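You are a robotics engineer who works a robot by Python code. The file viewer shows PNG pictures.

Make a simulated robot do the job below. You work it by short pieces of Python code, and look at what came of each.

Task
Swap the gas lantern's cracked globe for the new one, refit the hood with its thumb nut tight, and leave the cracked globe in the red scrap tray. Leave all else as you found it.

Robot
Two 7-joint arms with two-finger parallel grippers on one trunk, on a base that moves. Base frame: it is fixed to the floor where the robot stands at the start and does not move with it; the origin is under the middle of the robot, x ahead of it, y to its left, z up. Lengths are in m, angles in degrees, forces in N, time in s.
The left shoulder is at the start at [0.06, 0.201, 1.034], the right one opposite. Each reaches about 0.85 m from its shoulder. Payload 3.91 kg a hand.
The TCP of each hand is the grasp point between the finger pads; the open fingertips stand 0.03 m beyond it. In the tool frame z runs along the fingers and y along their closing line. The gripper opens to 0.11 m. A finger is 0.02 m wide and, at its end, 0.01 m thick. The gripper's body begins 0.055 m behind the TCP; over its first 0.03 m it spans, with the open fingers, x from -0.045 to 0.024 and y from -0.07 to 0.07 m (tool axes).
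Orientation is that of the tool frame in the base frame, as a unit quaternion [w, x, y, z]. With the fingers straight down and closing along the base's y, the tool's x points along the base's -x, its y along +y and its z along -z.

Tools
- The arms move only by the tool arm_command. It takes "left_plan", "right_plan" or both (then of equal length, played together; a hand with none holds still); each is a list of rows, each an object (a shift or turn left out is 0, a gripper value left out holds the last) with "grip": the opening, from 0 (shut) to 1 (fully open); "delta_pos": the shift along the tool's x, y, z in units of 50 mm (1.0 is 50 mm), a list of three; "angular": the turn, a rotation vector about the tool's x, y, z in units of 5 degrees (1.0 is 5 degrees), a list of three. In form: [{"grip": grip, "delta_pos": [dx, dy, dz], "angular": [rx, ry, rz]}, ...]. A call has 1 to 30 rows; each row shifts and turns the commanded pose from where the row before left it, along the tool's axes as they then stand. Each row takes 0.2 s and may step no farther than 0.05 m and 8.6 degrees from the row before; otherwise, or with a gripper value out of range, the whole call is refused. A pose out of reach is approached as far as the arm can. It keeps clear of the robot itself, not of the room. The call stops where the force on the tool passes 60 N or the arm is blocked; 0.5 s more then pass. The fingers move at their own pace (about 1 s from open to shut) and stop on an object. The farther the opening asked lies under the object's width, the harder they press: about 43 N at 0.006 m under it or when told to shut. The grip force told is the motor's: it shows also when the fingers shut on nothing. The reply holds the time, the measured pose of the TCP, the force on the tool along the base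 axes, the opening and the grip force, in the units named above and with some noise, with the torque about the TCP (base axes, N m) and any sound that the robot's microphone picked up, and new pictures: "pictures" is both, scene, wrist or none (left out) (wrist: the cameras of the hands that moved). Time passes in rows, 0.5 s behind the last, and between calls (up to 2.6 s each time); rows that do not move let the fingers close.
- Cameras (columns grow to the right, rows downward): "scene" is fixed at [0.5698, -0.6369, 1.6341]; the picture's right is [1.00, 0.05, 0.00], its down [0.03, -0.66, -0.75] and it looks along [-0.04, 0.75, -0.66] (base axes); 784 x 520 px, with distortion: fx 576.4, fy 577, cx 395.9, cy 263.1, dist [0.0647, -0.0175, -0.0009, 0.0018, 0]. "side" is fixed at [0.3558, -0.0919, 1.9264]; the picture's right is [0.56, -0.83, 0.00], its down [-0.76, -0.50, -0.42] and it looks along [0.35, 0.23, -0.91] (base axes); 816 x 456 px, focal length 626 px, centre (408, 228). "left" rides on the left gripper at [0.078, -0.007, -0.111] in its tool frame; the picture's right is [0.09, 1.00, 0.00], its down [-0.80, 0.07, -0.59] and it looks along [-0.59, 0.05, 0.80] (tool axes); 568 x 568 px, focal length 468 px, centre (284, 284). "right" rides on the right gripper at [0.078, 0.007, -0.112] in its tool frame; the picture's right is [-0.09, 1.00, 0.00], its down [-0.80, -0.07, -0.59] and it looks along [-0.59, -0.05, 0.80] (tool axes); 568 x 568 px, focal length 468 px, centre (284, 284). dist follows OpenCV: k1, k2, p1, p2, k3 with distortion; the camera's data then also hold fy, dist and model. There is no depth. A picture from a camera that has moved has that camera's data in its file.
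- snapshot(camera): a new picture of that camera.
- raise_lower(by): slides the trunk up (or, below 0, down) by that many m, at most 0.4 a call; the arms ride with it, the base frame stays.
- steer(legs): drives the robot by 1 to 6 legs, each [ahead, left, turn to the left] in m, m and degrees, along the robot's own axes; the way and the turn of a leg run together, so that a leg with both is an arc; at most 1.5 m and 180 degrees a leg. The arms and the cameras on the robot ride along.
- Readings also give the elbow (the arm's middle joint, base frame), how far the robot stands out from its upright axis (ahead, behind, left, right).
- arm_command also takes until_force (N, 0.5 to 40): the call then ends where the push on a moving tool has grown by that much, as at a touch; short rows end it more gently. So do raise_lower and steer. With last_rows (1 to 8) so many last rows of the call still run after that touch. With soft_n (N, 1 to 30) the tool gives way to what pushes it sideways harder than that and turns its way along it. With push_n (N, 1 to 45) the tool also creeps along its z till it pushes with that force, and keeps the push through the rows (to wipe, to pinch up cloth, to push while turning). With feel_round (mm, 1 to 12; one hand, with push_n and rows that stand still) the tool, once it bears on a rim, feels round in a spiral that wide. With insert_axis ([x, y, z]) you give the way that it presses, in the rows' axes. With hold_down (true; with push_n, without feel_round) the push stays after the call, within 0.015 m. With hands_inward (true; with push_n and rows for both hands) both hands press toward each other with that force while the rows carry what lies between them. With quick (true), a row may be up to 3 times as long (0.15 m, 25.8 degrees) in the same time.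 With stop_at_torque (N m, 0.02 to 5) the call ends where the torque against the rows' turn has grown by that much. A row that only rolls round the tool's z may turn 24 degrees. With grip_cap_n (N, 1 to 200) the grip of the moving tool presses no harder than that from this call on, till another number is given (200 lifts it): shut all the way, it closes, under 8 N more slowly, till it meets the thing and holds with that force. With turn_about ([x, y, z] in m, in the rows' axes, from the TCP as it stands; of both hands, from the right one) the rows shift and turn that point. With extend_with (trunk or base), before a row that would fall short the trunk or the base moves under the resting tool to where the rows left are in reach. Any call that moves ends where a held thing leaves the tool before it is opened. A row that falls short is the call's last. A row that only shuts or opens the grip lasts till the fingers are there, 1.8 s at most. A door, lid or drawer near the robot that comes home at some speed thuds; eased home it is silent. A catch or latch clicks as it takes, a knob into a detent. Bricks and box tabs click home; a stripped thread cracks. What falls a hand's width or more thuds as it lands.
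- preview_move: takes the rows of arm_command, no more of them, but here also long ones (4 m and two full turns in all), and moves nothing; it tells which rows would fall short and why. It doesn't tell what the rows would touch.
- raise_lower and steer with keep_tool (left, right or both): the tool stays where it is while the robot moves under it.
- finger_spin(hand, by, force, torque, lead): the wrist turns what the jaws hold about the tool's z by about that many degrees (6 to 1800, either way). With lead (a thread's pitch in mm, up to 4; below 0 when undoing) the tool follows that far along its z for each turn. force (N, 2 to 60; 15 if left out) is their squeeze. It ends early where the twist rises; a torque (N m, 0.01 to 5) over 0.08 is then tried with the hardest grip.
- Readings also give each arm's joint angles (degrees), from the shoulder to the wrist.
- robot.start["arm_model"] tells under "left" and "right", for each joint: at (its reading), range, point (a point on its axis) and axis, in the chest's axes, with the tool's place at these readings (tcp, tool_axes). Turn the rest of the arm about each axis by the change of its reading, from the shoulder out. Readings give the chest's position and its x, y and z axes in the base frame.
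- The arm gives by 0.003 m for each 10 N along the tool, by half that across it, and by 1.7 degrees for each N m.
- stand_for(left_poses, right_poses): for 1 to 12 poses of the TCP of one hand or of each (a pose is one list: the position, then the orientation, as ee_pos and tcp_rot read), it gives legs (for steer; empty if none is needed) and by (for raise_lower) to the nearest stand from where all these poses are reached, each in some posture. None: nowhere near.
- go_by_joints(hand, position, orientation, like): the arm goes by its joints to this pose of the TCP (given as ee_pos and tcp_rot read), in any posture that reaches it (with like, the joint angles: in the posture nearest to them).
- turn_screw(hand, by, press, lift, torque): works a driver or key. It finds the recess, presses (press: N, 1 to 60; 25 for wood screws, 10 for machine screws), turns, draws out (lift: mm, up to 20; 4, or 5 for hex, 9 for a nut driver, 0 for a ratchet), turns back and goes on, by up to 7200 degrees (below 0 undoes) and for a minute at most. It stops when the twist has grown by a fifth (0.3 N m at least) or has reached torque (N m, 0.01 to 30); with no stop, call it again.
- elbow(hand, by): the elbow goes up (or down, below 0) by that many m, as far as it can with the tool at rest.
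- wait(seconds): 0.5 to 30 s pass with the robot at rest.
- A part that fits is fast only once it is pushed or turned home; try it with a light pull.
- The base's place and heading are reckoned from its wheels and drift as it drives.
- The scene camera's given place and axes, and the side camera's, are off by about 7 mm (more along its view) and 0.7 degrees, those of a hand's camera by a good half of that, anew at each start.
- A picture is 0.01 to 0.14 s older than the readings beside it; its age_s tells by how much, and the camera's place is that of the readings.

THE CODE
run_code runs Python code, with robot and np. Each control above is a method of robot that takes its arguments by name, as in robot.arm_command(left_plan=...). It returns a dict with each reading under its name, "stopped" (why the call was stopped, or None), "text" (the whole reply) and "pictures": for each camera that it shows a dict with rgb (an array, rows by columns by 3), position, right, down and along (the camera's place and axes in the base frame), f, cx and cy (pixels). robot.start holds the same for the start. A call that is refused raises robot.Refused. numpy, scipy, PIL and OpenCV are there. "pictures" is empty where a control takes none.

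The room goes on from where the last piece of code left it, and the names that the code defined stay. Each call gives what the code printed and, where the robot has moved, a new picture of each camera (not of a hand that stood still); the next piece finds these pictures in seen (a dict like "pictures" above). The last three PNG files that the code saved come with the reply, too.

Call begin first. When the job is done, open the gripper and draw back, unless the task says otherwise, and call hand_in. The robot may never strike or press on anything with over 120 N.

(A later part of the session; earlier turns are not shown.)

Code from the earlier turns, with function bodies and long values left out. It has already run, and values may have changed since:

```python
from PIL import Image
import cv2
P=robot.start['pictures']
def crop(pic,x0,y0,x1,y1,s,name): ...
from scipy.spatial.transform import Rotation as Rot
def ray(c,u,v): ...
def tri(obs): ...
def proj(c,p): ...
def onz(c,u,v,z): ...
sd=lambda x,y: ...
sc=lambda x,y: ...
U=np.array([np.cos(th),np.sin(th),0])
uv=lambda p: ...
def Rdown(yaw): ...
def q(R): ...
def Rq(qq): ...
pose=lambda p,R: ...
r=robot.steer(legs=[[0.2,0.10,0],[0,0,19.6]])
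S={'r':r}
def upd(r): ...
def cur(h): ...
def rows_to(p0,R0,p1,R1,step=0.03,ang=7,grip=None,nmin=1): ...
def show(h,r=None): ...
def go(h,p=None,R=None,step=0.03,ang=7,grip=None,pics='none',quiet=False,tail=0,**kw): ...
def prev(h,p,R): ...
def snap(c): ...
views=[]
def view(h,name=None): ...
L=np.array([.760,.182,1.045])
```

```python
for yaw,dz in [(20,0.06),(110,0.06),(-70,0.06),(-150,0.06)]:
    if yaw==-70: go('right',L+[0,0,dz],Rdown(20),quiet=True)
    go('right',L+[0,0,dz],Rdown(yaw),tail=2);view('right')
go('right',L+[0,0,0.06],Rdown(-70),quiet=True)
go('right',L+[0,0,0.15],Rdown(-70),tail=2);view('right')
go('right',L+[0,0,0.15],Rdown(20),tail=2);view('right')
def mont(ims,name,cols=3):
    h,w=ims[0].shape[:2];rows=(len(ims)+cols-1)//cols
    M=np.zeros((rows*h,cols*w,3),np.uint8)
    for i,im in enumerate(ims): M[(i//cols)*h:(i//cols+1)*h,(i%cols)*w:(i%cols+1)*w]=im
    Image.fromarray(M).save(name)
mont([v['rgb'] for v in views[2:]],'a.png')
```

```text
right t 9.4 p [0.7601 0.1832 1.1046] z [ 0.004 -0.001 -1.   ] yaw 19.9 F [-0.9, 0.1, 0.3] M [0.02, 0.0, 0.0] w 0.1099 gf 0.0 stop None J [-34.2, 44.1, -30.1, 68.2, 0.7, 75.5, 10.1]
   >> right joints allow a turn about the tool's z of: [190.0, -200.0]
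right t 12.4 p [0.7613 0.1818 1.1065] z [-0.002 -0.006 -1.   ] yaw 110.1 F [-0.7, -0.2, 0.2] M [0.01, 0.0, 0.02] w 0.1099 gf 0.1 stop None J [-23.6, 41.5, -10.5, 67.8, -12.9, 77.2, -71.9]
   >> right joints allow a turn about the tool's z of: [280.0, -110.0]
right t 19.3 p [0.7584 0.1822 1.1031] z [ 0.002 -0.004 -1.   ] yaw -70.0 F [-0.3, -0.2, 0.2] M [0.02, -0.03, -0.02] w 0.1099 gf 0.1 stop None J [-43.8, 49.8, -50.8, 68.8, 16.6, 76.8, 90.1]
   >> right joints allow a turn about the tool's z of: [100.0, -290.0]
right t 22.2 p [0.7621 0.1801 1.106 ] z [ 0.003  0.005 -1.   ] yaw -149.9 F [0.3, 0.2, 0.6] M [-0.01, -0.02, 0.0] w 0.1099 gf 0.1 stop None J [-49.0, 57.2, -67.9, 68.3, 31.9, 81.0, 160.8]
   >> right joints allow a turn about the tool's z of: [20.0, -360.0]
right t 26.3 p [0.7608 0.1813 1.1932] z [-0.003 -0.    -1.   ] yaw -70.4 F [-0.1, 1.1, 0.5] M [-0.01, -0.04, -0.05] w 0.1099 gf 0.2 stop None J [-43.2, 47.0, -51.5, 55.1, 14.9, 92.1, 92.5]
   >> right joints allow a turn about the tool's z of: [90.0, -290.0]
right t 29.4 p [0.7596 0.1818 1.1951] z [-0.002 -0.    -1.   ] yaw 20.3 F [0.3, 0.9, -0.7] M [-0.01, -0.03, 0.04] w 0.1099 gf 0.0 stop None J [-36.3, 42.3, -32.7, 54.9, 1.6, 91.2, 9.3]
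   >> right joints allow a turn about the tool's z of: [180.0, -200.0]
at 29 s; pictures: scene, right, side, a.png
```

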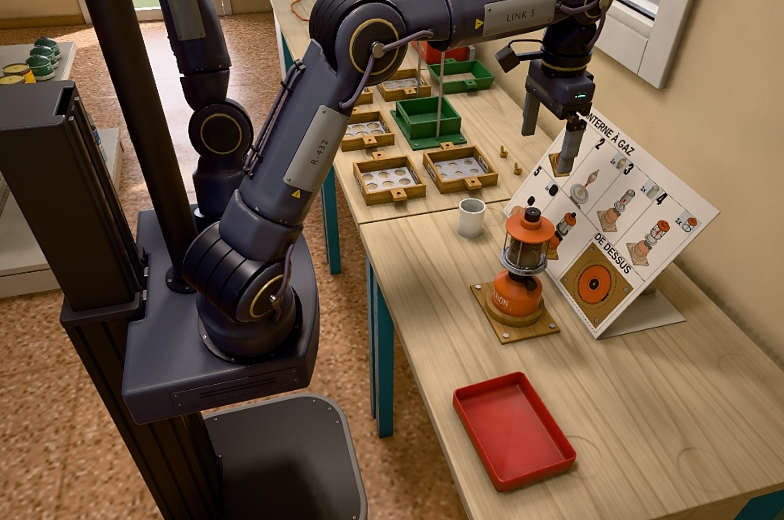

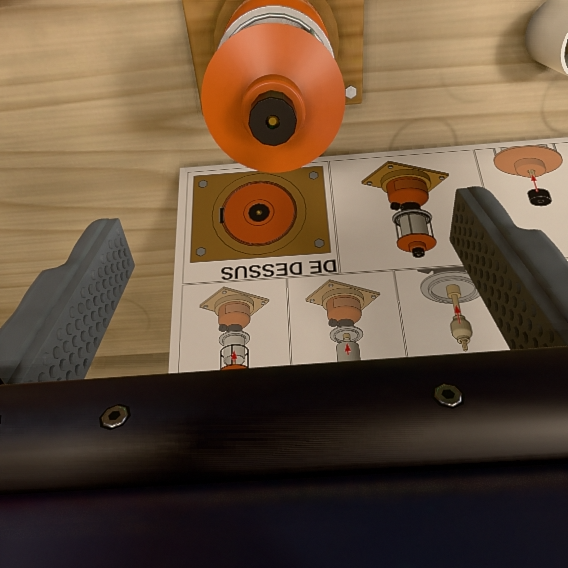

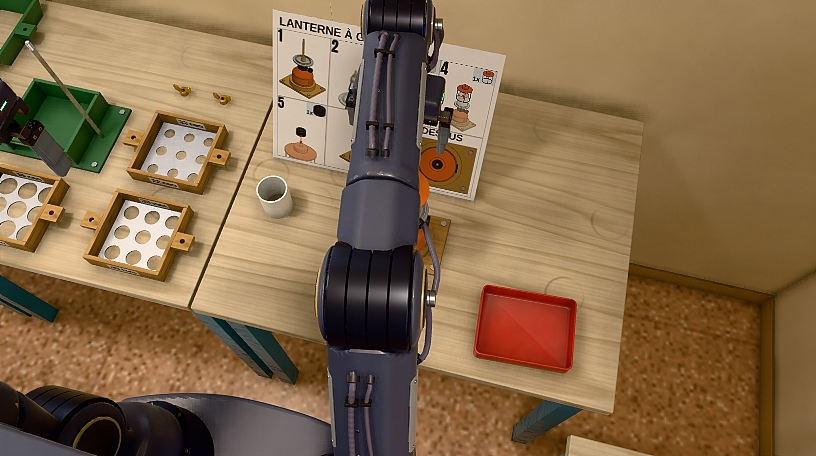

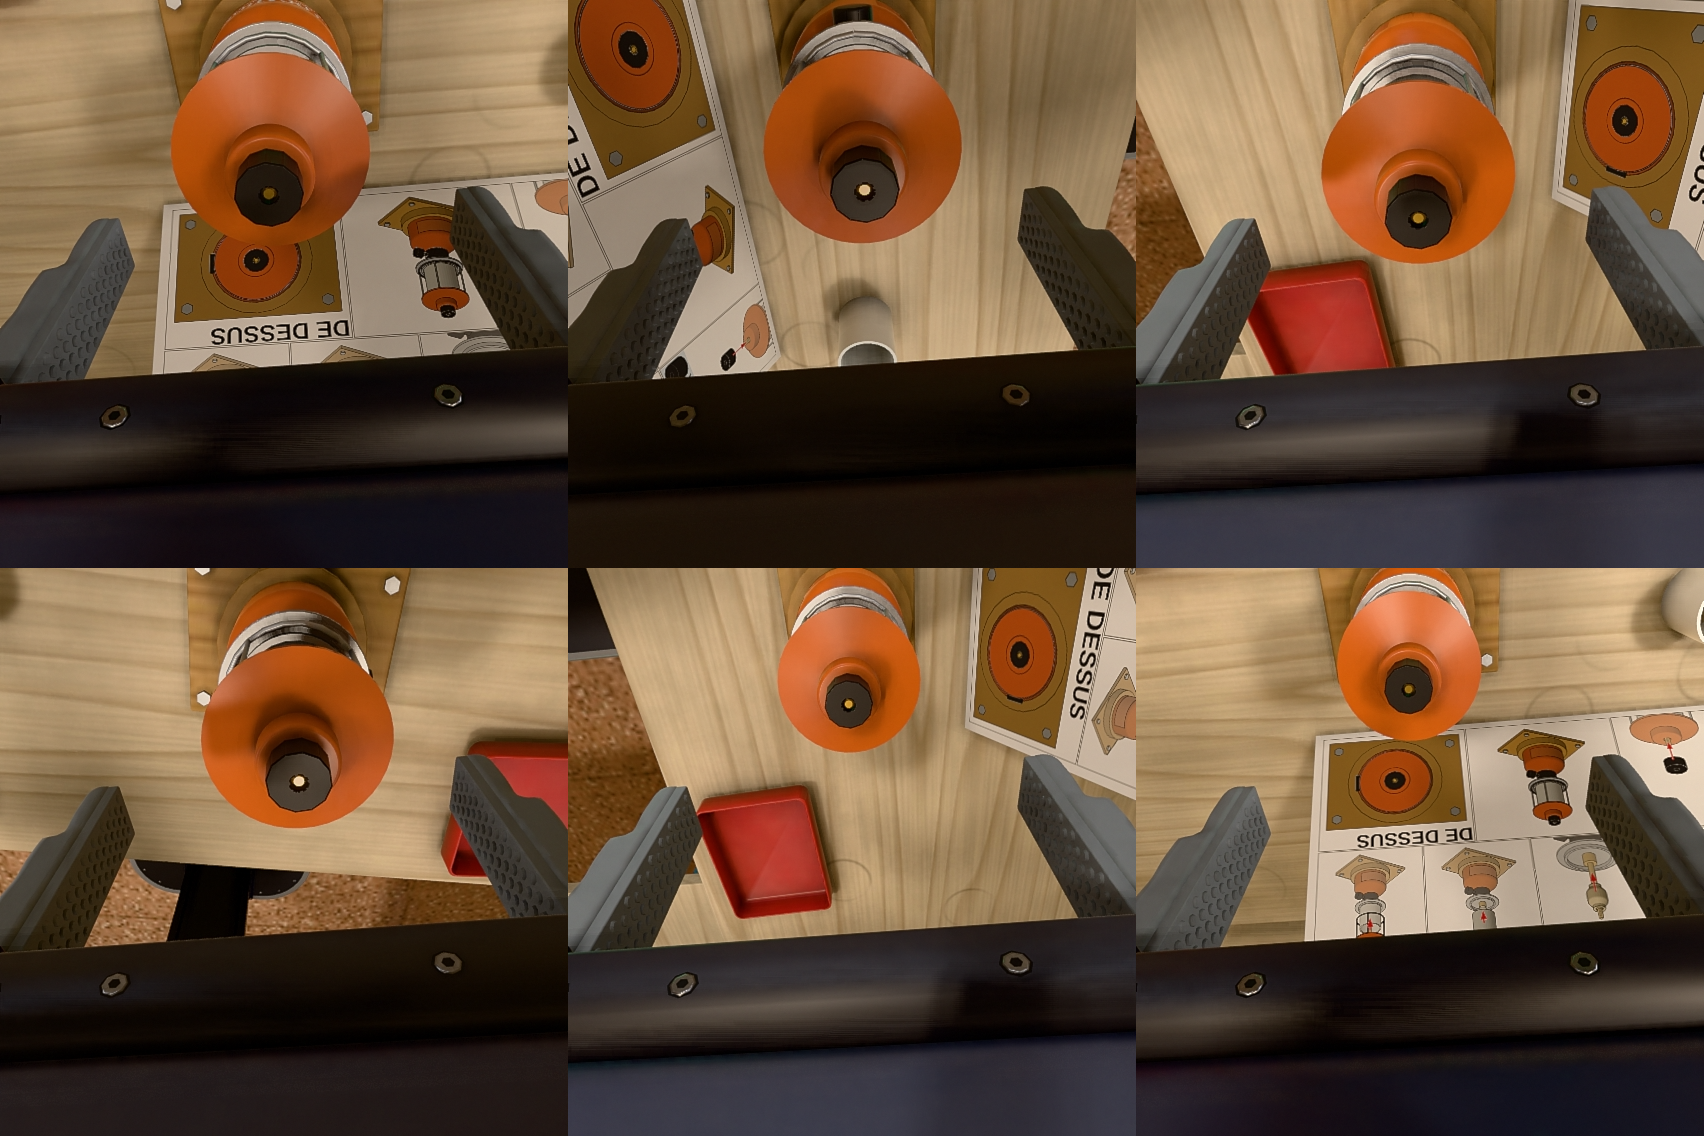

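```python
from scipy.optimize import least_squares
def refine(im,u,v,rad=7,mode='bright'):
    im=im.astype(float);u0,v0=int(round(u)),int(round(v))
    for it in range(2):
        x0,y0=max(u0-rad,0),max(v0-rad,0)
        pa=im[y0:v0+rad+1,x0:u0+rad+1]
        g=pa[...,0] if mode=='bright' else (pa[...,2]/(pa[...,0]+1))
        lo,hi=np.percentile(g,15),np.percentile(g,93)
        w=np.clip((g-lo)/(hi-lo)*2.5-0.75,0,1)
        yy,xx=np.mgrid[:g.shape[0],:g.shape[1]]
        u,v=(w*xx).sum()/w.sum()+x0,(w*yy).sum()/w.sum()+y0
        u0,v0=int(round(u)),int(round(v))
    return u,v
f=lambda x,y:(567.5-x/2,567.5-y/2)
obs={'rod':{0:f(544,440),1:f(582,552),2:(269,193),3:(864-568,190),4:(1417-1136,218),5:(298,781-568),6:(848-568,704-568),7:(1408-1136,689-568)},
 'bFL':{0:f(417,867),1:f(414,1012),5:(203,698-568)},
 'bFR':{0:f(709,842),1:f(762,980)},
 'bBL':{0:f(418,687),1:f(416,783),7:(1487-1136,660-568)},
 'bBR':{0:f(679,666),5:(392,585-568)},
 'cn':{2:(256,260),3:(633-568,49),4:(1625-1136,120),6:(1019-568,654-568),7:(1395-1136,780-568)},
 'c1':{1:f(483,455),2:(328,299),3:(615-568,158),4:(1662-1136,37),6:(1071-568,579-568),7:(1455-1136,811-568)},
 'c2':{1:f(741,438),2:(188,308),4:(1657-1136,216),7:(1337-1136,818-568)}}
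O=[]
for k,d in obs.items():
    for i,(u,v) in d.items():
        uu,vv=refine(views[i]['rgb'],u,v,{'r':9,'b':10,'c':5 if k=='cn' else 8}[k[0]],'bright' if k in('rod','cn') else 'ratio')
        O.append((k,i,uu,vv));print(k,i,np.round([uu-u,vv-v],1),end='; ')
print()
for c in views:
    Rm=c['R'].inv();print(Rm.apply(c['position']-c['tcp']),Rm.apply(c['along']),Rm.apply(c['right']))
names=list(obs)
def adj(c,x):
    c2=dict(c);R=c['R'];dR=R*Rot.from_rotvec(x[3:6])*R.inv()
    c2['position']=c['position']+R.apply(x[:3])
    for k in('right','down','along'):c2[k]=dR.apply(c[k])
    return c2
p0=[tri([(views[i],u,v) for kk,i,u,v in O if kk==k])[0] for k in names]
def res(x):
    cs=[adj(c,x) for c in views[:8]];pts=x[6:].reshape(-1,3);e=[]
    for k,i,u,v in O: e+=list(proj(cs[i],pts[names.index(k)])[0]-[u,v])
    return np.r_[e,x[:3]/0.004,x[3:6]/0.007]
s=least_squares(res,np.r_[np.zeros(6),np.ravel(p0)],loss='soft_l1',x_scale=0.001)
print(s.x[:6]);print(dict(zip(names,s.x[6:].reshape(-1,3))));print(res(s.x)[:-6].reshape(-1,2).round(1).tolist())
print(np.sqrt(np.diag(np.linalg.inv(s.jac.T@s.jac)))[:9])
CAL={'right':s.x[:6].copy(),'left':np.zeros(6)}
```

```text
rod 0 [-0.4 -0.6]; rod 1 [-0.2 -0.5]; rod 2 [-0.2 -0.1]; rod 3 [ 0.1 -0.6]; rod 4 [ 1.1 -0.5]; rod 5 [ 0.4 -0.3]; rod 6 [ 0.3 -0.4]; rod 7 [ 0.3 -0.4]; bFL 0 [ 0.1 -0.1]; bFL 1 [-0.1 -0.4]; bFL 5 [0.  0.2]; bFR 0 [-0.8  0.3]; bFR 1 [-0.4  0.1]; bBL 0 [0.7 4. ]; bBL 1 [-0.1 -0.3]; bBL 7 [-0.4 -0.2]; bBR 0 [1.7 5.1]; bBR 5 [-0.   0.1]; cn 2 [-0.2 -0. ]; cn 3 [0.2 0.5]; cn 4 [-0.6  0.6]; cn 6 [0.2 0.4]; cn 7 [-0.4  0.2]; c1 1 [-0.2 -0.4]; c1 2 [-0.3 -0.3]; c1 3 [0.3 0.1]; c1 4 [2.4 5.7]; c1 6 [0.  0.2]; c1 7 [-0.3 -0.3]; c2 1 [-0.  -0.2]; c2 2 [-1.4  0.6]; c2 4 [-1.9  0.2]; c2 7 [-0.5  1.2]; 
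[ 0.078   0.0065 -0.1101] [-0.5903 -0.0529  0.8055] [-0.0895  0.996  -0.    ]
[ 0.0766  0.0072 -0.1103] [-0.5915 -0.0518  0.8046] [-0.0875  0.9962 -0.0002]
[ 0.0788  0.006  -0.1094] [-0.5911 -0.0518  0.8049] [-0.0896  0.996  -0.0019]
[ 0.0796  0.0069 -0.1093] [-0.5915 -0.0525  0.8046] [-0.0882  0.9961  0.0003]
[ 0.0769  0.0078 -0.1111] [-0.5906 -0.0536  0.8052] [-0.0891  0.9961  0.0009]
[ 0.0779  0.0066 -0.1093] [-0.5906 -0.054   0.8051] [-0.088   0.9961  0.0022]
[ 0.0779  0.0073 -0.1105] [-0.5937 -0.0515  0.8031] [-0.0878  0.9961 -0.001 ]
[ 0.077   0.0069 -0.1111] [-0.5938 -0.0536  0.8028] [-0.0875  0.9961  0.0018]
[ 0.0006 -0.0011  0.0003 -0.0046  0.007   0.0072]
{'rod': array([0.7595, 0.1749, 1.053 ]), 'bFL': array([0.692 , 0.2244, 0.8243]), 'bFR': array([0.7362, 0.0946, 0.8296]), 'bBL': array([0.7783, 0.2526, 0.8392]), 'bBR': array([0.8279, 0.1283, 0.8343]), 'cn': array([0.908 , 0.1942, 0.8716]), 'c1': array([0.9061, 0.2559, 0.9095]), 'c2': array([0.9449, 0.1447, 0.91  ])}
[[0.0, -0.3], [-0.3, -0.4], [-0.6, 4.7], [0.2, 0.3], [0.7, -0.4], [-0.1, -0.2], [-0.8, 1.1], [1.1, -1.5], [0.4, -0.7], [-0.2, 0.7], [0.1, 0.1], [0.1, -0.0], [-0.1, 0.0], [-0.4, -0.9], [-0.3, 2.7], [1.0, -0.4], [-0.0, 0.0], [-0.0, -0.0], [-0.0, 1.8], [-0.0, -0.4], [-0.1, -0.7], [-0.4, 0.6], [0.7, -0.4], [-0.8, -0.3], [-0.5, 1.9], [0.7, -0.2], [33.1, -7.9], [-1.8, 1.9], [0.5, -0.4], [-0.5, -0.2], [-0.2, 2.1], [-0.1, -0.4], [0.3, -0.6]]
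[0.0009 0.0005 0.004  0.0013 0.0028 0.004  0.0002 0.0002 0.0041]
at 29 s; pictures: none, as the robot has not moved
```

```python
for i in range(6):
    r=robot.snapshot(camera='right');c=r['pictures']['right']
    print([k for k in r.keys()] if i==0 else '',c['position'],c['along'],np.round(refine(c['rgb'],272,121,9),2))
for i in range(6):
    r=upd(robot.wait(seconds=0.5));print(r['time_s'],r['right_ee_pos'],r['right_tcp_rot'],r['right_joint angles'],r['chest position'],r['robot x, y, heading'],r['right_wrist_force'])
```

```text
['stopped', 'text', 'taken', 'pictures'] [0.6852 0.1616 1.3064] [ 0.574   0.1553 -0.804 ] [272.32 120.56]
 [0.6852 0.1616 1.3064] [ 0.574   0.1553 -0.804 ] [272.33 120.58]
 [0.6852 0.1616 1.3064] [ 0.574   0.1553 -0.804 ] [272.32 120.58]
 [0.6852 0.1616 1.3064] [ 0.574   0.1553 -0.804 ] [272.33 120.56]
 [0.6852 0.1616 1.3064] [ 0.574   0.1553 -0.804 ] [272.33 120.58]
 [0.6852 0.1616 1.3064] [ 0.574   0.1553 -0.804 ] [272.33 120.57]
29.9 [0.7595, 0.1819, 1.195] [0.0, -0.174, 0.985, 0.0] [-36.3, 42.4, -32.7, 54.9, 1.7, 91.2, 9.5] [0.2053, 0.0991, 1.1143] [0.2033, 0.0959, 19.4] [0.3, 0.8, -0.1]
30.4 [0.7595, 0.1819, 1.195] [0.0, -0.174, 0.985, 0.0] [-36.3, 42.4, -32.7, 54.9, 1.7, 91.2, 9.5] [0.2053, 0.0991, 1.1143] [0.2033, 0.0959, 19.4] [-0.1, -0.2, -0.3]
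30.9 [0.7595, 0.1819, 1.195] [0.0, -0.174, 0.985, 0.0] [-36.3, 42.4, -32.7, 54.9, 1.7, 91.2, 9.5] [0.2053, 0.0991, 1.1143] [0.2033, 0.0959, 19.4] [0.5, -0.1, -0.2]
31.4 [0.7595, 0.1819, 1.195] [0.0, -0.174, 0.985, 0.0] [-36.3, 42.4, -32.7, 54.9, 1.7, 91.2, 9.5] [0.2053, 0.0991, 1.1143] [0.2033, 0.0959, 19.4] [-0.1, 0.1, -0.3]
32.0 [0.7595, 0.1819, 1.195] [0.0, -0.174, 0.985, 0.0] [-36.3, 42.4, -32.7, 54.9, 1.7, 91.2, 9.5] [0.2053, 0.0991, 1.1143] [0.2033, 0.0959, 19.4] [-0.3, 0.6, 0.3]
32.5 [0.7595, 0.1819, 1.195] [0.0, -0.174, 0.985, 0.0] [-36.3, 42.4, -32.7, 54.9, 1.7, 91.2, 9.5] [0.2053, 0.0991, 1.1143] [0.2033, 0.0959, 19.4] [-1.2, 0.3, -0.4]
at 32 s; pictures: scene, side
```

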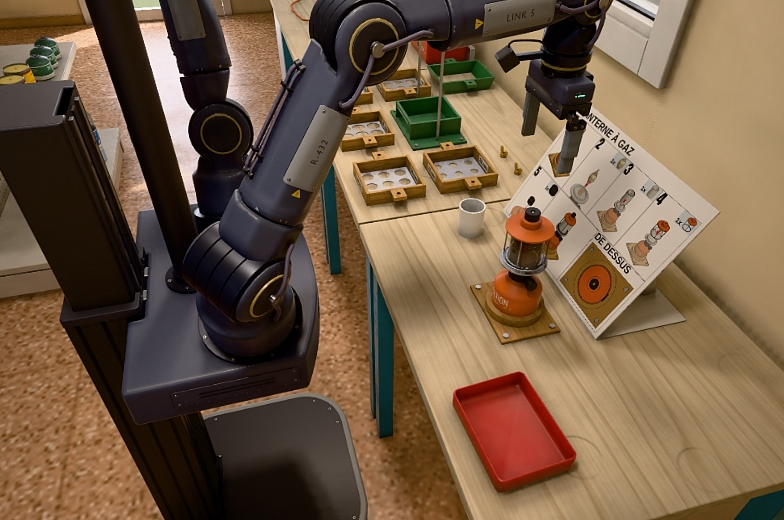

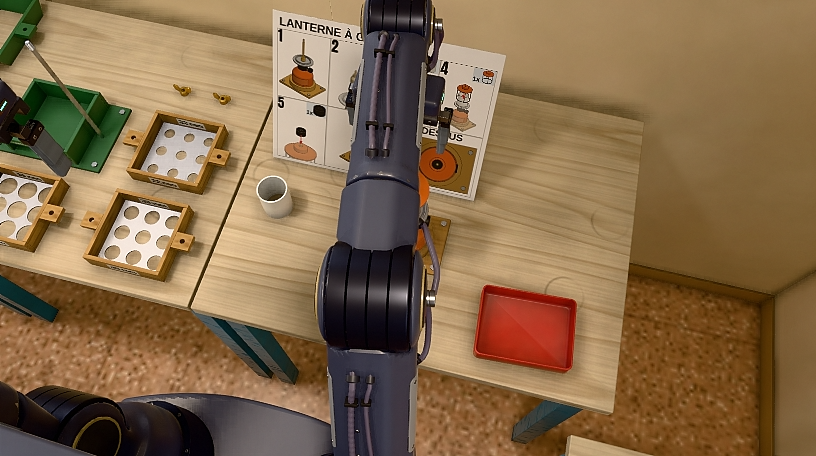

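```python
O2=[]
for k,i,u,v in O:
    if (k,i) in [('bBL',0),('bBR',0),('c1',4),('c2',2),('c2',4)]: 
        if (k,i)==('c1',4): continue
        u,v=obs[k][i]
    O2.append((k,i,u,v))
def res(x):
    n=len(names);pts=x[6:6+3*n].reshape(-1,3);dv=x[6+3*n:].reshape(-1,6)
    cs=[adj(c,x[:6]+dv[i]) for i,c in enumerate(views[:8])];e=[]
    for k,i,u,v in O2: e+=list((proj(cs[i],pts[names.index(k)])[0]-[u,v])/0.5)
    zb=pts[1:5,2]
    return np.r_[e,x[:3]/0.004,x[3:6]/0.007,(dv[:,:3]/0.0005).ravel(),(dv[:,3:]/0.001).ravel(),(zb-zb.mean())/0.0003]
s=least_squares(res,np.r_[np.zeros(6),np.ravel(p0),np.zeros(48)],loss='soft_l1',x_scale=0.001)
print(s.x[:6]);print(dict(zip(names,s.x[6:30].reshape(-1,3))));print((res(s.x)[:2*len(O2)]*.5).reshape(-1,2).round(1).tolist());print(s.x[30:].reshape(-1,6))
CAL['right']=s.x[:6].copy();rod=s.x[6:9].copy()
def circ(c,ctr,rad,n=72):
    a=np.linspace(0,2*np.pi,n);return proj(c,np.array(ctr)+rad*np.stack([np.cos(a),np.sin(a),0*a],1))
def overlay(c,circles,box,sc,name=None,flip=False,pts=()):
    x0,y0,x1,y1=box
    im=np.array(Image.fromarray(c['rgb']).crop(box).resize((int((x1-x0)*sc),int((y1-y0)*sc)),Image.LANCZOS))
    for ctr,rad in circles:
        for p_ in circ(c,ctr,rad,48):
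            cv2.circle(im,tuple(int(round(a)) for a in (p_-[x0,y0]+.5)*sc-.5),1,(0,255,255),-1)
    for p_ in pts:
        cv2.drawMarker(im,tuple(int(round(a)) for a in (proj(c,p_)[0]-[x0,y0]+.5)*sc-.5),(0,255,0),cv2.MARKER_CROSS,10,1)
    if flip: im=im[::-1,::-1]
    if name: Image.fromarray(im).save(name)
    return im
ax=lambda z:np.array([rod[0],rod[1],z])
cc=[(ax(rod[2]+.002),.013),(ax(rod[2]-.016),.013),(ax(rod[2]-.016),.018),(ax(rod[2]-.030),.018),(ax(rod[2]-.042),.044),(ax(rod[2]-.12),.046)]
mont([overlay(adj(views[0],CAL['right']),cc,(190,120,400,380),4,flip=True),overlay(adj(views[1],CAL['right']),cc,(175,80,385,340),4,flip=True)],'a.png',2)
```

```text
[ 0.0008 -0.0013  0.0002 -0.004   0.0034  0.0042]
{'rod': array([0.7595, 0.175 , 1.0543]), 'bFL': array([0.6923, 0.2236, 0.829 ]), 'bFR': array([0.738 , 0.0947, 0.8291]), 'bBL': array([0.7811, 0.2551, 0.8291]), 'bBR': array([0.8269, 0.1266, 0.8291]), 'cn': array([0.9055, 0.1944, 0.8783]), 'c1': array([0.905 , 0.2562, 0.9131]), 'c2': array([0.9446, 0.146 , 0.9128])}
[[-0.2, 0.1], [-0.0, -0.1], [-0.1, 0.2], [0.1, 0.1], [0.2, 0.1], [-0.2, -0.1], [-0.1, -0.1], [-0.0, -0.4], [0.1, -0.1], [0.0, 0.2], [0.1, 0.1], [-0.1, 0.0], [0.1, -0.0], [-0.0, -0.0], [-0.2, 0.0], [0.2, 0.0], [0.3, -0.1], [0.2, 0.0], [0.3, -0.1], [-0.1, -0.0], [0.1, 0.2], [-0.0, 0.0], [0.0, -0.1], [-0.2, -0.0], [0.2, -0.1], [-0.1, 0.0], [-0.0, 0.1], [0.1, 0.1], [0.1, 0.0], [-0.9, 0.6], [-0.4, -0.7], [0.0, 0.1]]
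[[ 0.0001 -0.0001  0.     -0.0001  0.0003  0.    ]
 [-0.0001 -0.0001  0.0002  0.0002 -0.0002  0.0002]
 [-0.0013 -0.0002 -0.0008  0.0003 -0.0007 -0.    ]
 [-0.0001  0.0001 -0.0002  0.0001 -0.      0.    ]
 [-0.      0.0003  0.0003  0.0002  0.0003 -0.0001]
 [ 0.0001 -0.      0.     -0.0003 -0.      0.    ]
 [-0.     -0.0002  0.      0.0003 -0.0001  0.0002]
 [ 0.0009  0.0005  0.0001 -0.0009  0.0004 -0.0002]]
at 32 s; pictures: a.png
```

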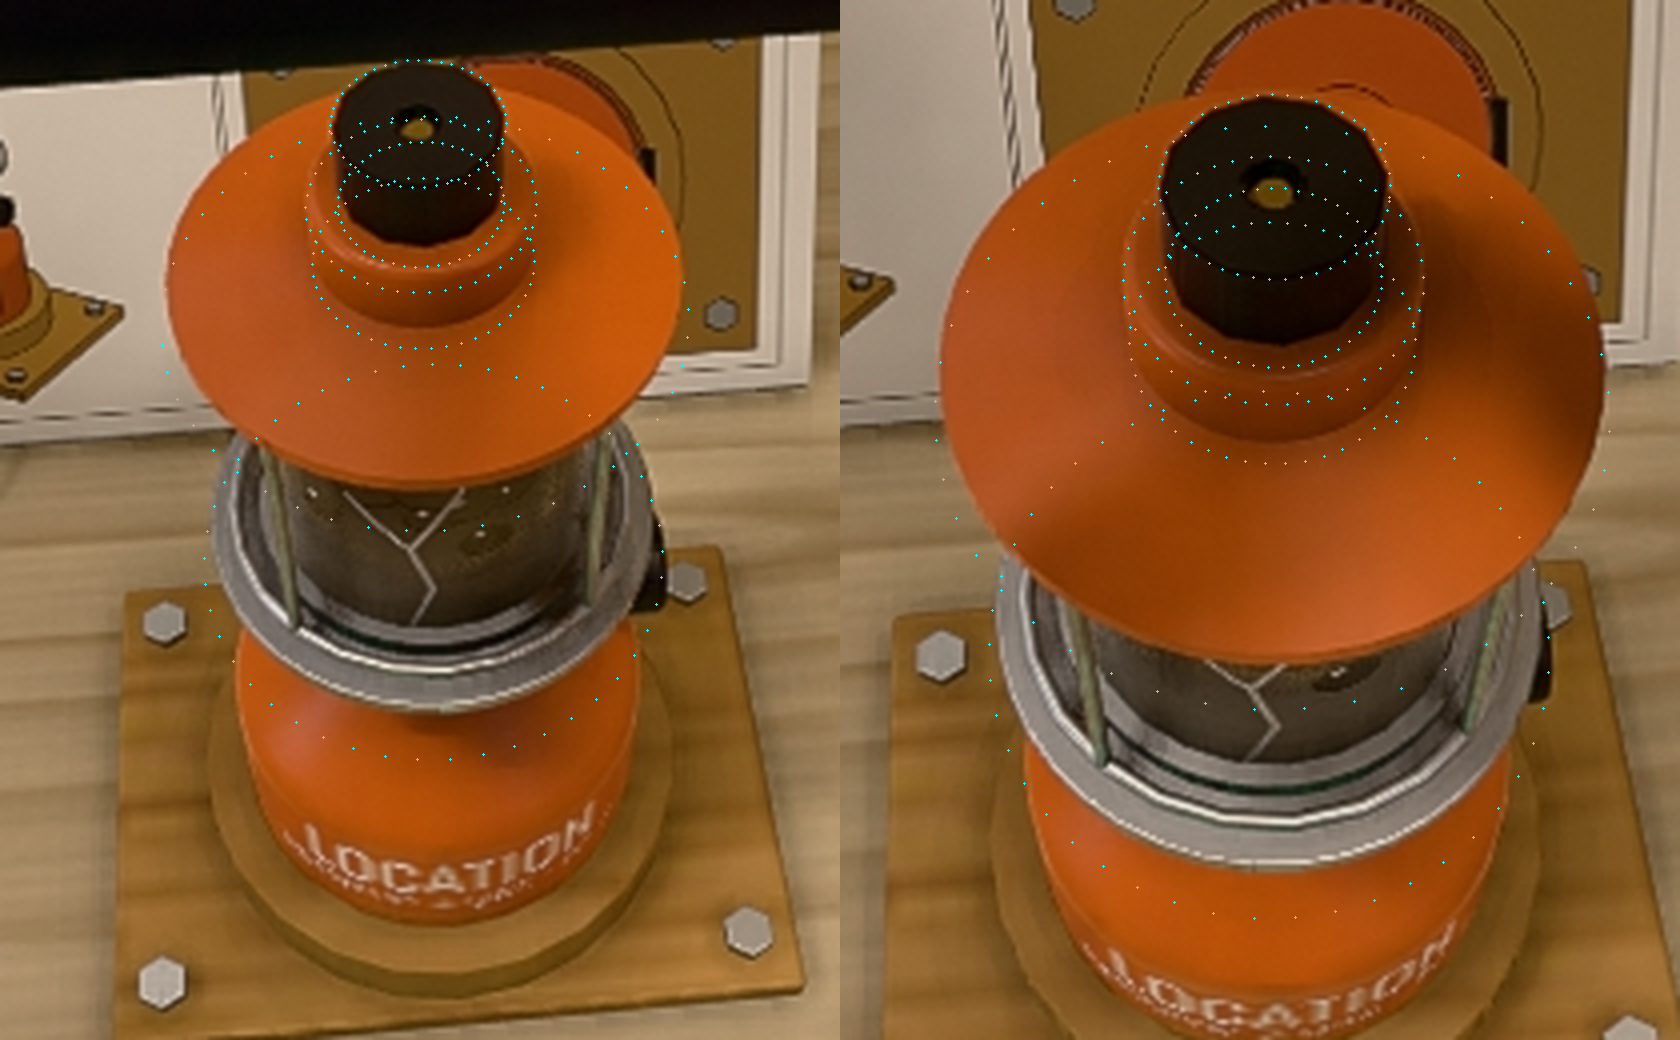

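```python
def Rtilt(yaw,pitch): return Rot.from_euler('z',yaw,degrees=True)*Rot.from_euler('y',-pitch,degrees=True)*Rot.from_matrix(np.diag([-1,1,-1.]))
print(Rtilt(0,60).as_matrix())
yo=-40;Lobs=ax(1.06)-0.16*np.array([np.cos(np.radians(yo)),np.sin(np.radians(yo)),0]);Robs=Rtilt(yo,52)
print(Lobs);prev('left',Lobs+[0,0.05,0.1],Robs);prev('left',Lobs,Robs)
```

```text
[[-0.5    0.     0.866]
 [ 0.     1.     0.   ]
 [-0.866  0.    -0.5  ]]
[0.637  0.2779 1.06  ]
every row is in reach
every row is in reach
at 32 s; pictures: scene, side
```

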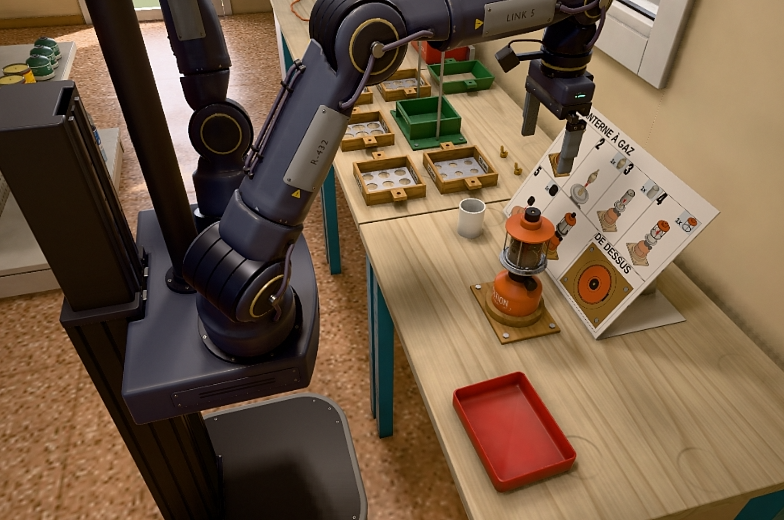

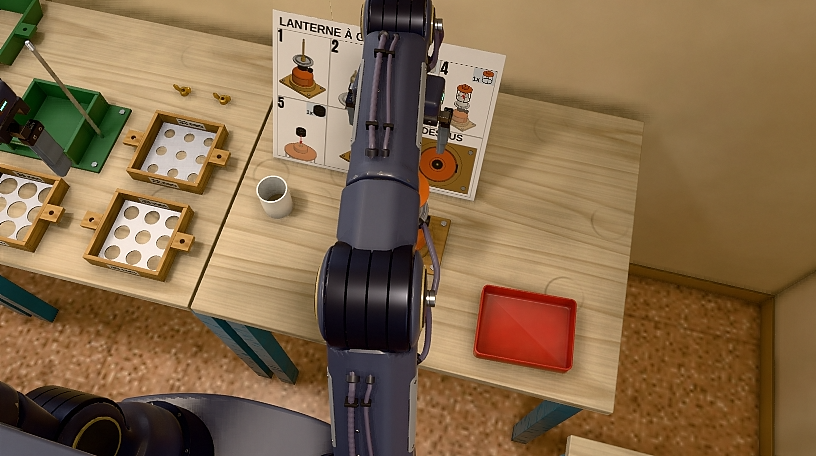

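```python
go('left',Lobs+[-0.04,0.08,0.12],Rtilt(yo,30))
go('left',Lobs,Robs,tail=2);print(S['r']['left_elbow'])
c=view('left','a.png')
```

```text
left t 35.0 p [0.599  0.357  1.1795] z [ 0.385 -0.319 -0.866] yaw -40.0 F [-0.1, -0.2, 0.0] M [0.02, 0.0, 0.0] w 0.1101 gf 0.0 stop None J [-1.8, 10.3, 13.6, 99.4, -0.3, 54.5, -47.2]
   >> left joints allow a turn about the tool's z of: [130.0, -230.0]
left t 37.2 p [0.6354 0.2784 1.0617] z [ 0.595 -0.51  -0.621] yaw -40.4 F [1.3, -0.1, 0.3] M [0.02, -0.03, -0.01] w 0.1101 gf 0.0 stop None J [18.8, 28.9, 35.7, 118.3, 28.3, 9.8, -82.1]
   >> left joints allow a turn about the tool's z of: [180.0, -290.0]
[0.291, 0.5004, 1.3739]
at 37 s; pictures: scene, left, side, a.png
```

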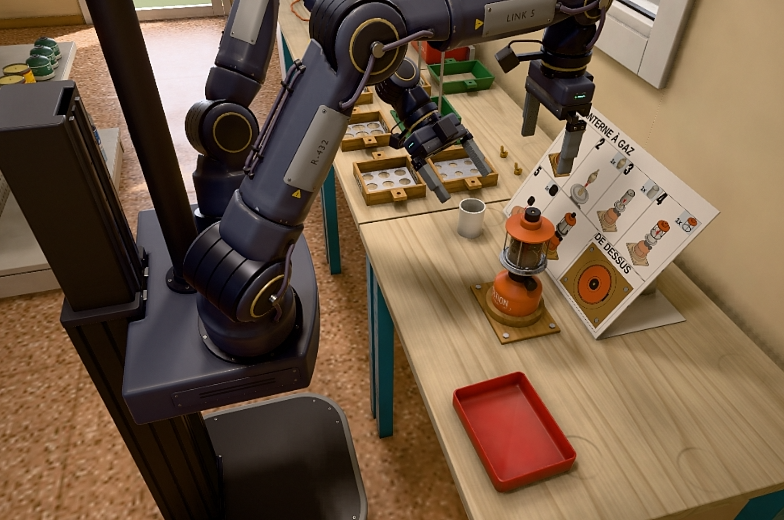

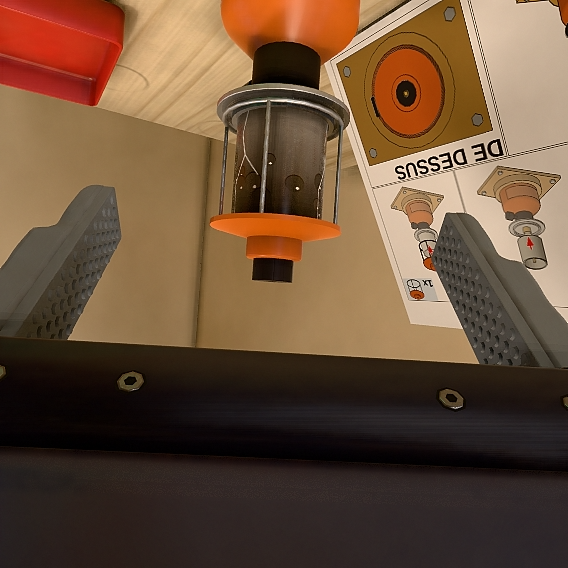

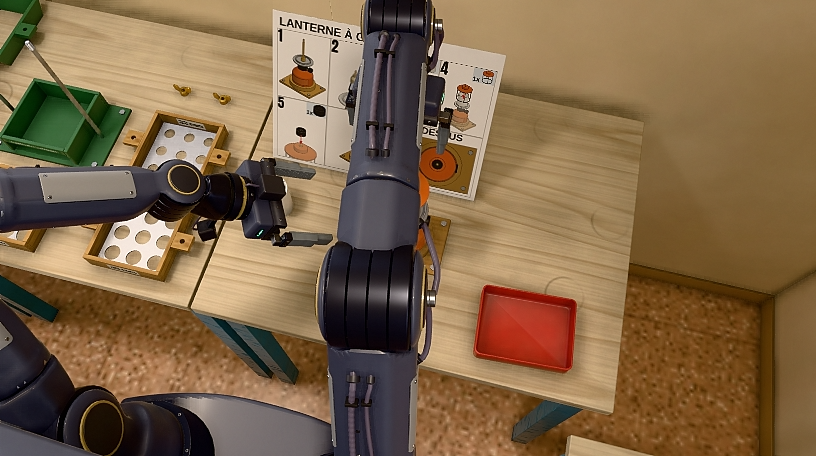

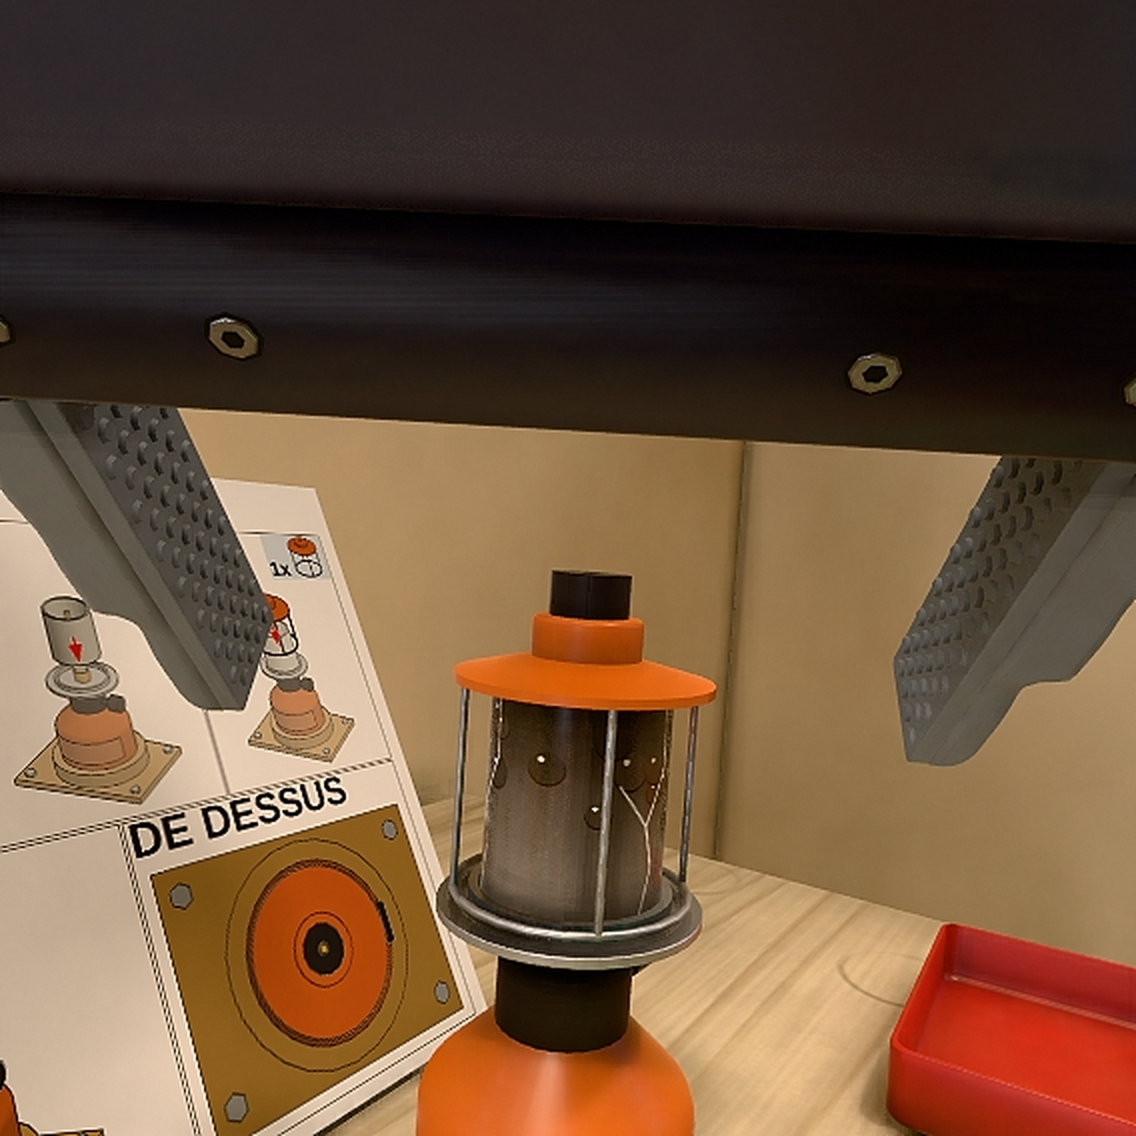

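```python
R20=Rdown(20)
go('right',ax(1.105),R20,grip=0.05,tail=3)
def lview(name='a.png',box=(170,60,390,345),sc=4):
    c=view('left');x0,y0,x1,y1=box
    Image.fromarray(c['rgb']).crop(box).resize((int((x1-x0)*sc),int((y1-y0)*sc)),Image.LANCZOS).rotate(180).save(name);return c
def tcpcam(h):
    c=snap(h);p,R=cur(h);off={'right':[0.078,0.007,-0.112],'left':[0.078,-0.007,-0.111]}[h]
    return c['position']-R.apply(off)
print(tcpcam('right'))
lview('a.png')
p,R=cur('right')
go('right',p+[0,0,-0.026],R,step=0.001,until_force=2)
upd(robot.wait(seconds=0.5));show('right');print(tcpcam('right'))
lview('b.png')
```

```text
right t 38.7 p [0.7596 0.1756 1.104 ] z [ 0.003  0.005 -1.   ] yaw 20.0 F [0.0, 0.3, 0.8] M [-0.01, 0.02, -0.04] w 0.0065 gf 0.1 stop None J [-34.9, 43.2, -31.8, 69.9, 1.6, 74.8, 8.7]
   >> right joints allow a turn about the tool's z of: [190.0, -200.0]
[0.7604 0.1749 1.1025]
right t 43.4 p [0.7598 0.1755 1.0872] z [ 0.003  0.005 -1.   ] yaw 20.0 F [-0.5, 1.5, 0.0] M [0.04, -0.05, -0.02] w 0.0065 gf 0.0 stop stopped in row 21 (right hand): the force on the tool changed by as much as was asked; the commanded pose now lies on the row's line, as far along as the tool got J [-35.3, 44.4, -33.2, 71.6, 3.1, 72.2, 7.8]
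   >> right joints allow a turn about the tool's z of: [190.0, -200.0]
   >> stopped in row 21 (right hand): the force on the tool changed by as much as was asked; the commanded pose now lies on the row's line, as far along as the tool got
right t 43.9 p [0.7599 0.1754 1.0873] z [ 0.003  0.005 -1.   ] yaw 20.0 F [-0.2, 0.0, -0.4] M [-0.03, 0.0, 0.03] w 0.0065 gf 0.1 stop None J [-35.3, 44.4, -33.2, 71.7, 3.1, 72.2, 7.8]
[0.7589 0.1757 1.0855]
at 44 s; pictures: scene, right, side, a.png, b.png
```

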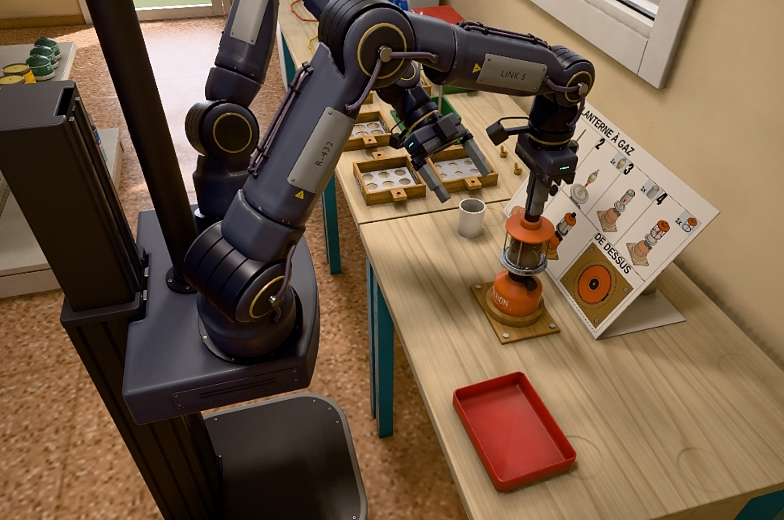

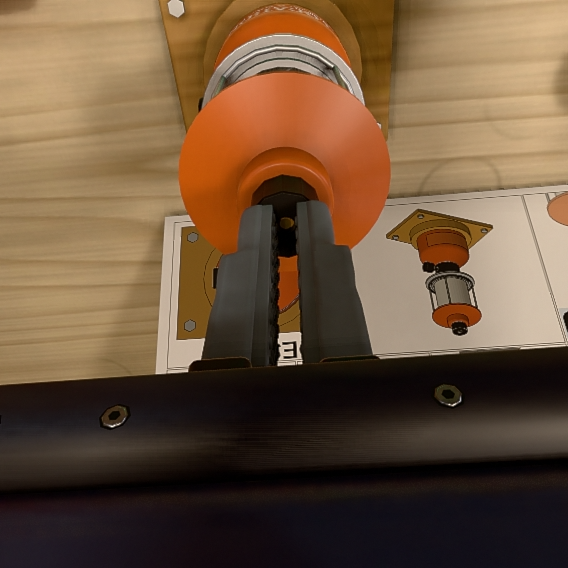

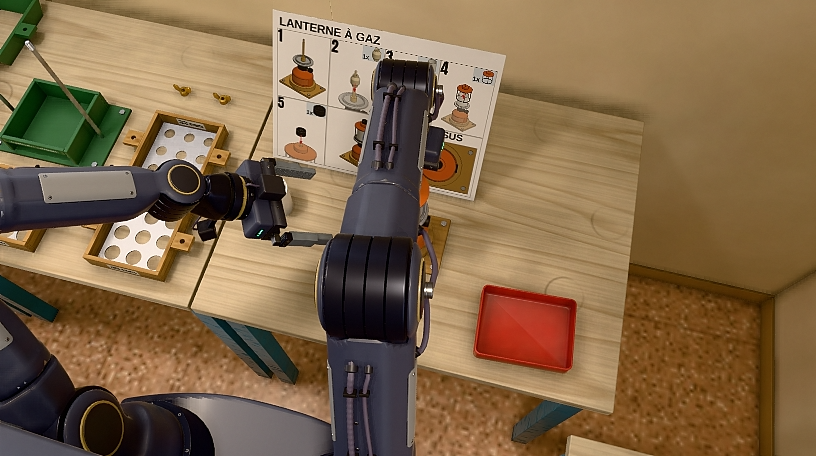

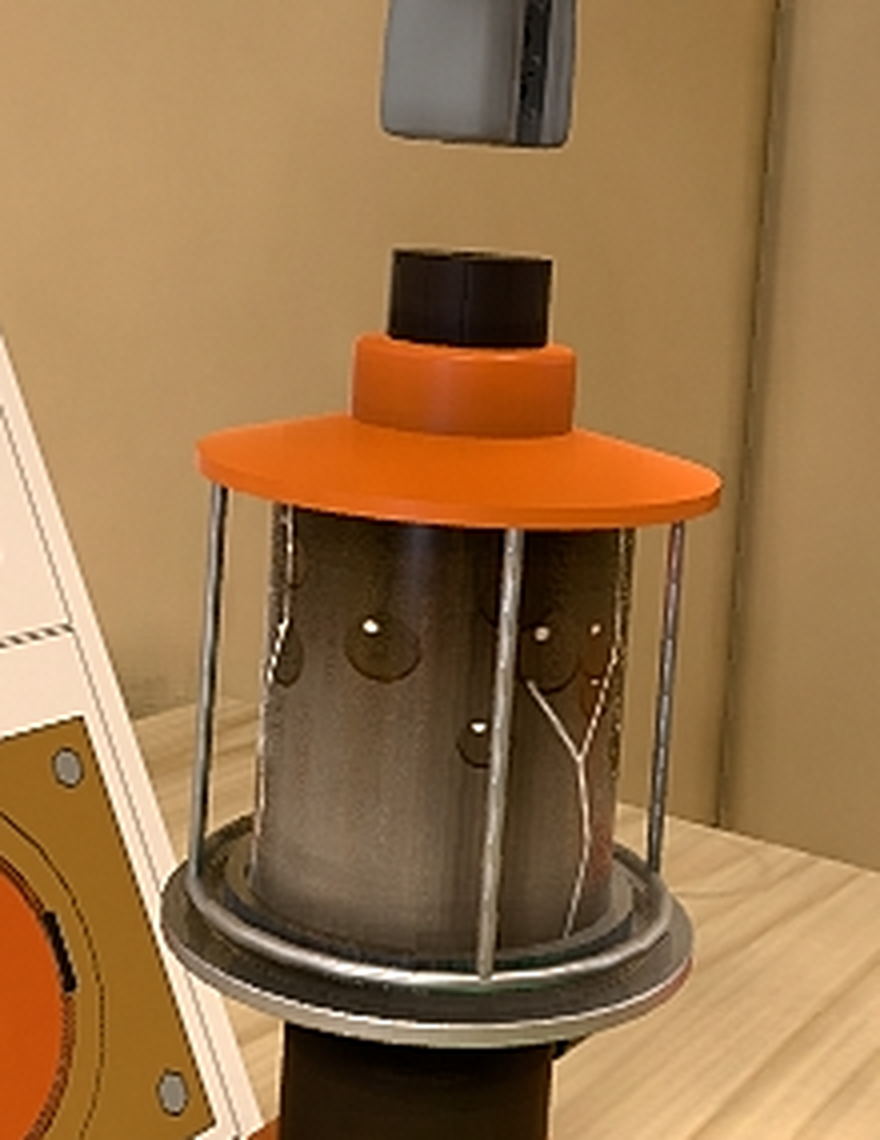

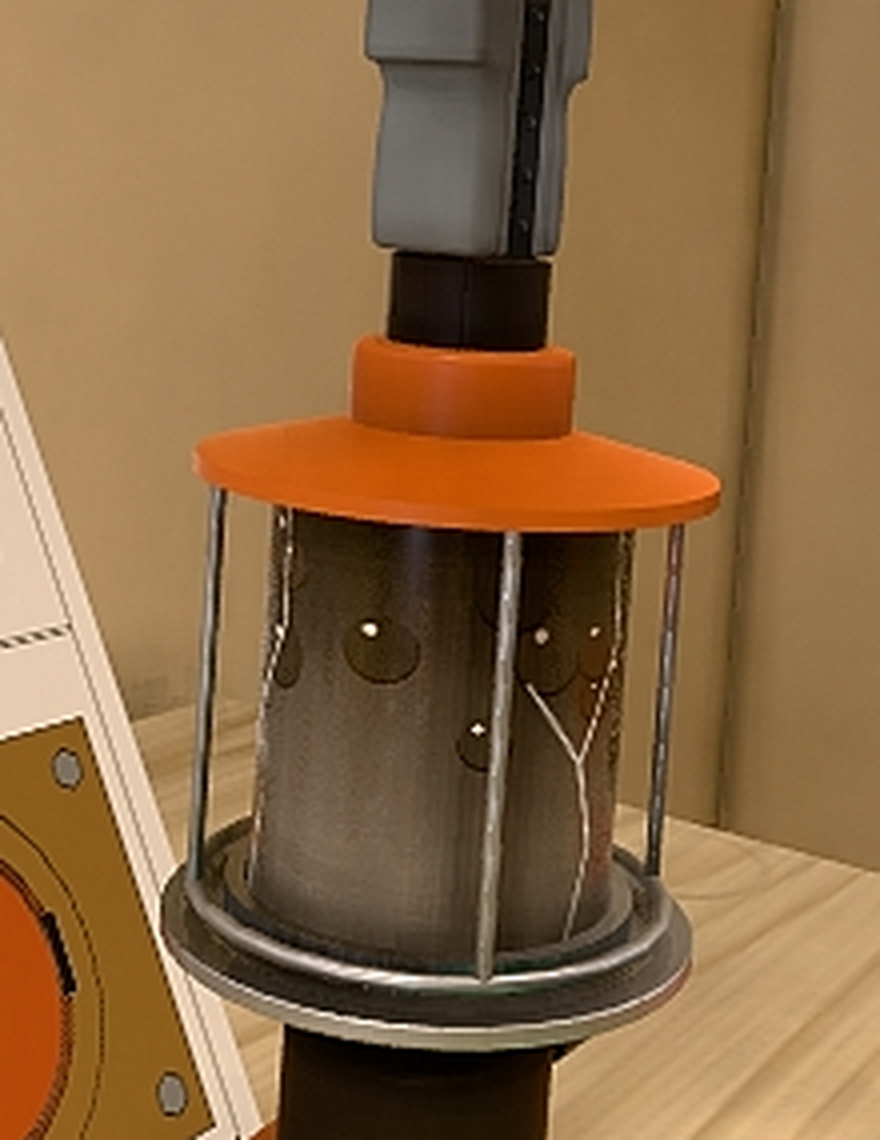

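```python
def rel(h,d,n=None,grip=None,tail=0,quiet=False,step=0.01,**kw):
    p,R=cur(h);d=np.array(d,float)
    if n is None:n=max(1,int(np.ceil(np.linalg.norm(d)/step)))
    # vertical is taken from the nominal (commanded) orientation
    Rn=NOM.get(h,R)
    row={'delta_pos':[float(a) for a in Rn.inv().apply(d/n)/0.05]}
    if grip is not None:row['grip']=grip
    rows=[row]*n+[{}]*tail
    while rows:
        r=upd(robot.arm_command(**{h+'_plan':rows[:30]},pictures='none',**kw));rows=rows[30:]
        if r['stopped']:break
    if not quiet:show(h)
    return r
NOM={}
def grip(h,g,n=3,**kw):
    r=upd(robot.arm_command(**{h+'_plan':[{'grip':g}]+[{}]*n},pictures='none',**kw));show(h);return r
rel('right',[0,0,0.004]);grip('right',0.36)
p,R=cur('right')
go('right',ax(1.0752),R20,step=0.004,until_force=4,tail=2)
lview('a.png')
grip('right',0,n=6,grip_cap_n=12)
lview('b.png')
```

```text
right t 44.5 p [0.76   0.1757 1.0909] z [ 0.003  0.005 -1.   ] yaw 20.0 F [0.0, -0.4, -0.1] M [-0.05, 0.01, -0.03] w 0.0065 gf 0.0 stop None J [-35.4, 44.3, -33.2, 71.2, 3.1, 72.7, 7.9]
   >> right joints allow a turn about the tool's z of: [190.0, -200.0]
right t 45.8 p [0.76   0.1754 1.0912] z [ 0.003  0.005 -1.   ] yaw 20.0 F [-0.3, -0.3, 0.7] M [0.0, 0.0, -0.03] w 0.0395 gf 0.0 stop None J [-35.4, 44.3, -33.2, 71.2, 3.1, 72.9, 7.9]
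   >> right joints allow a turn about the tool's z of: [190.0, -200.0]
right t 47.4 p [0.7596 0.1761 1.0742] z [ 0.003 -0.006 -1.   ] yaw 20.0 F [0.3, -0.1, 0.8] M [0.01, -0.02, 0.0] w 0.0395 gf 0.1 stop None J [-35.1, 45.2, -33.1, 72.9, 2.9, 70.6, 8.0]
   >> right joints allow a turn about the tool's z of: [190.0, -200.0]
right t 50.2 p [0.7593 0.1747 1.0752] z [-0.003 -0.007 -1.   ] yaw 20.1 F [0.2, 0.5, 0.3] M [0.04, -0.05, -0.03] w 0.0253 gf 11.4 stop None J [-34.9, 45.4, -33.0, 72.3, 2.9, 71.0, 7.9]
   >> right joints allow a turn about the tool's z of: [190.0, -200.0]
at 50 s; pictures: scene, right, side, a.png, b.png
```

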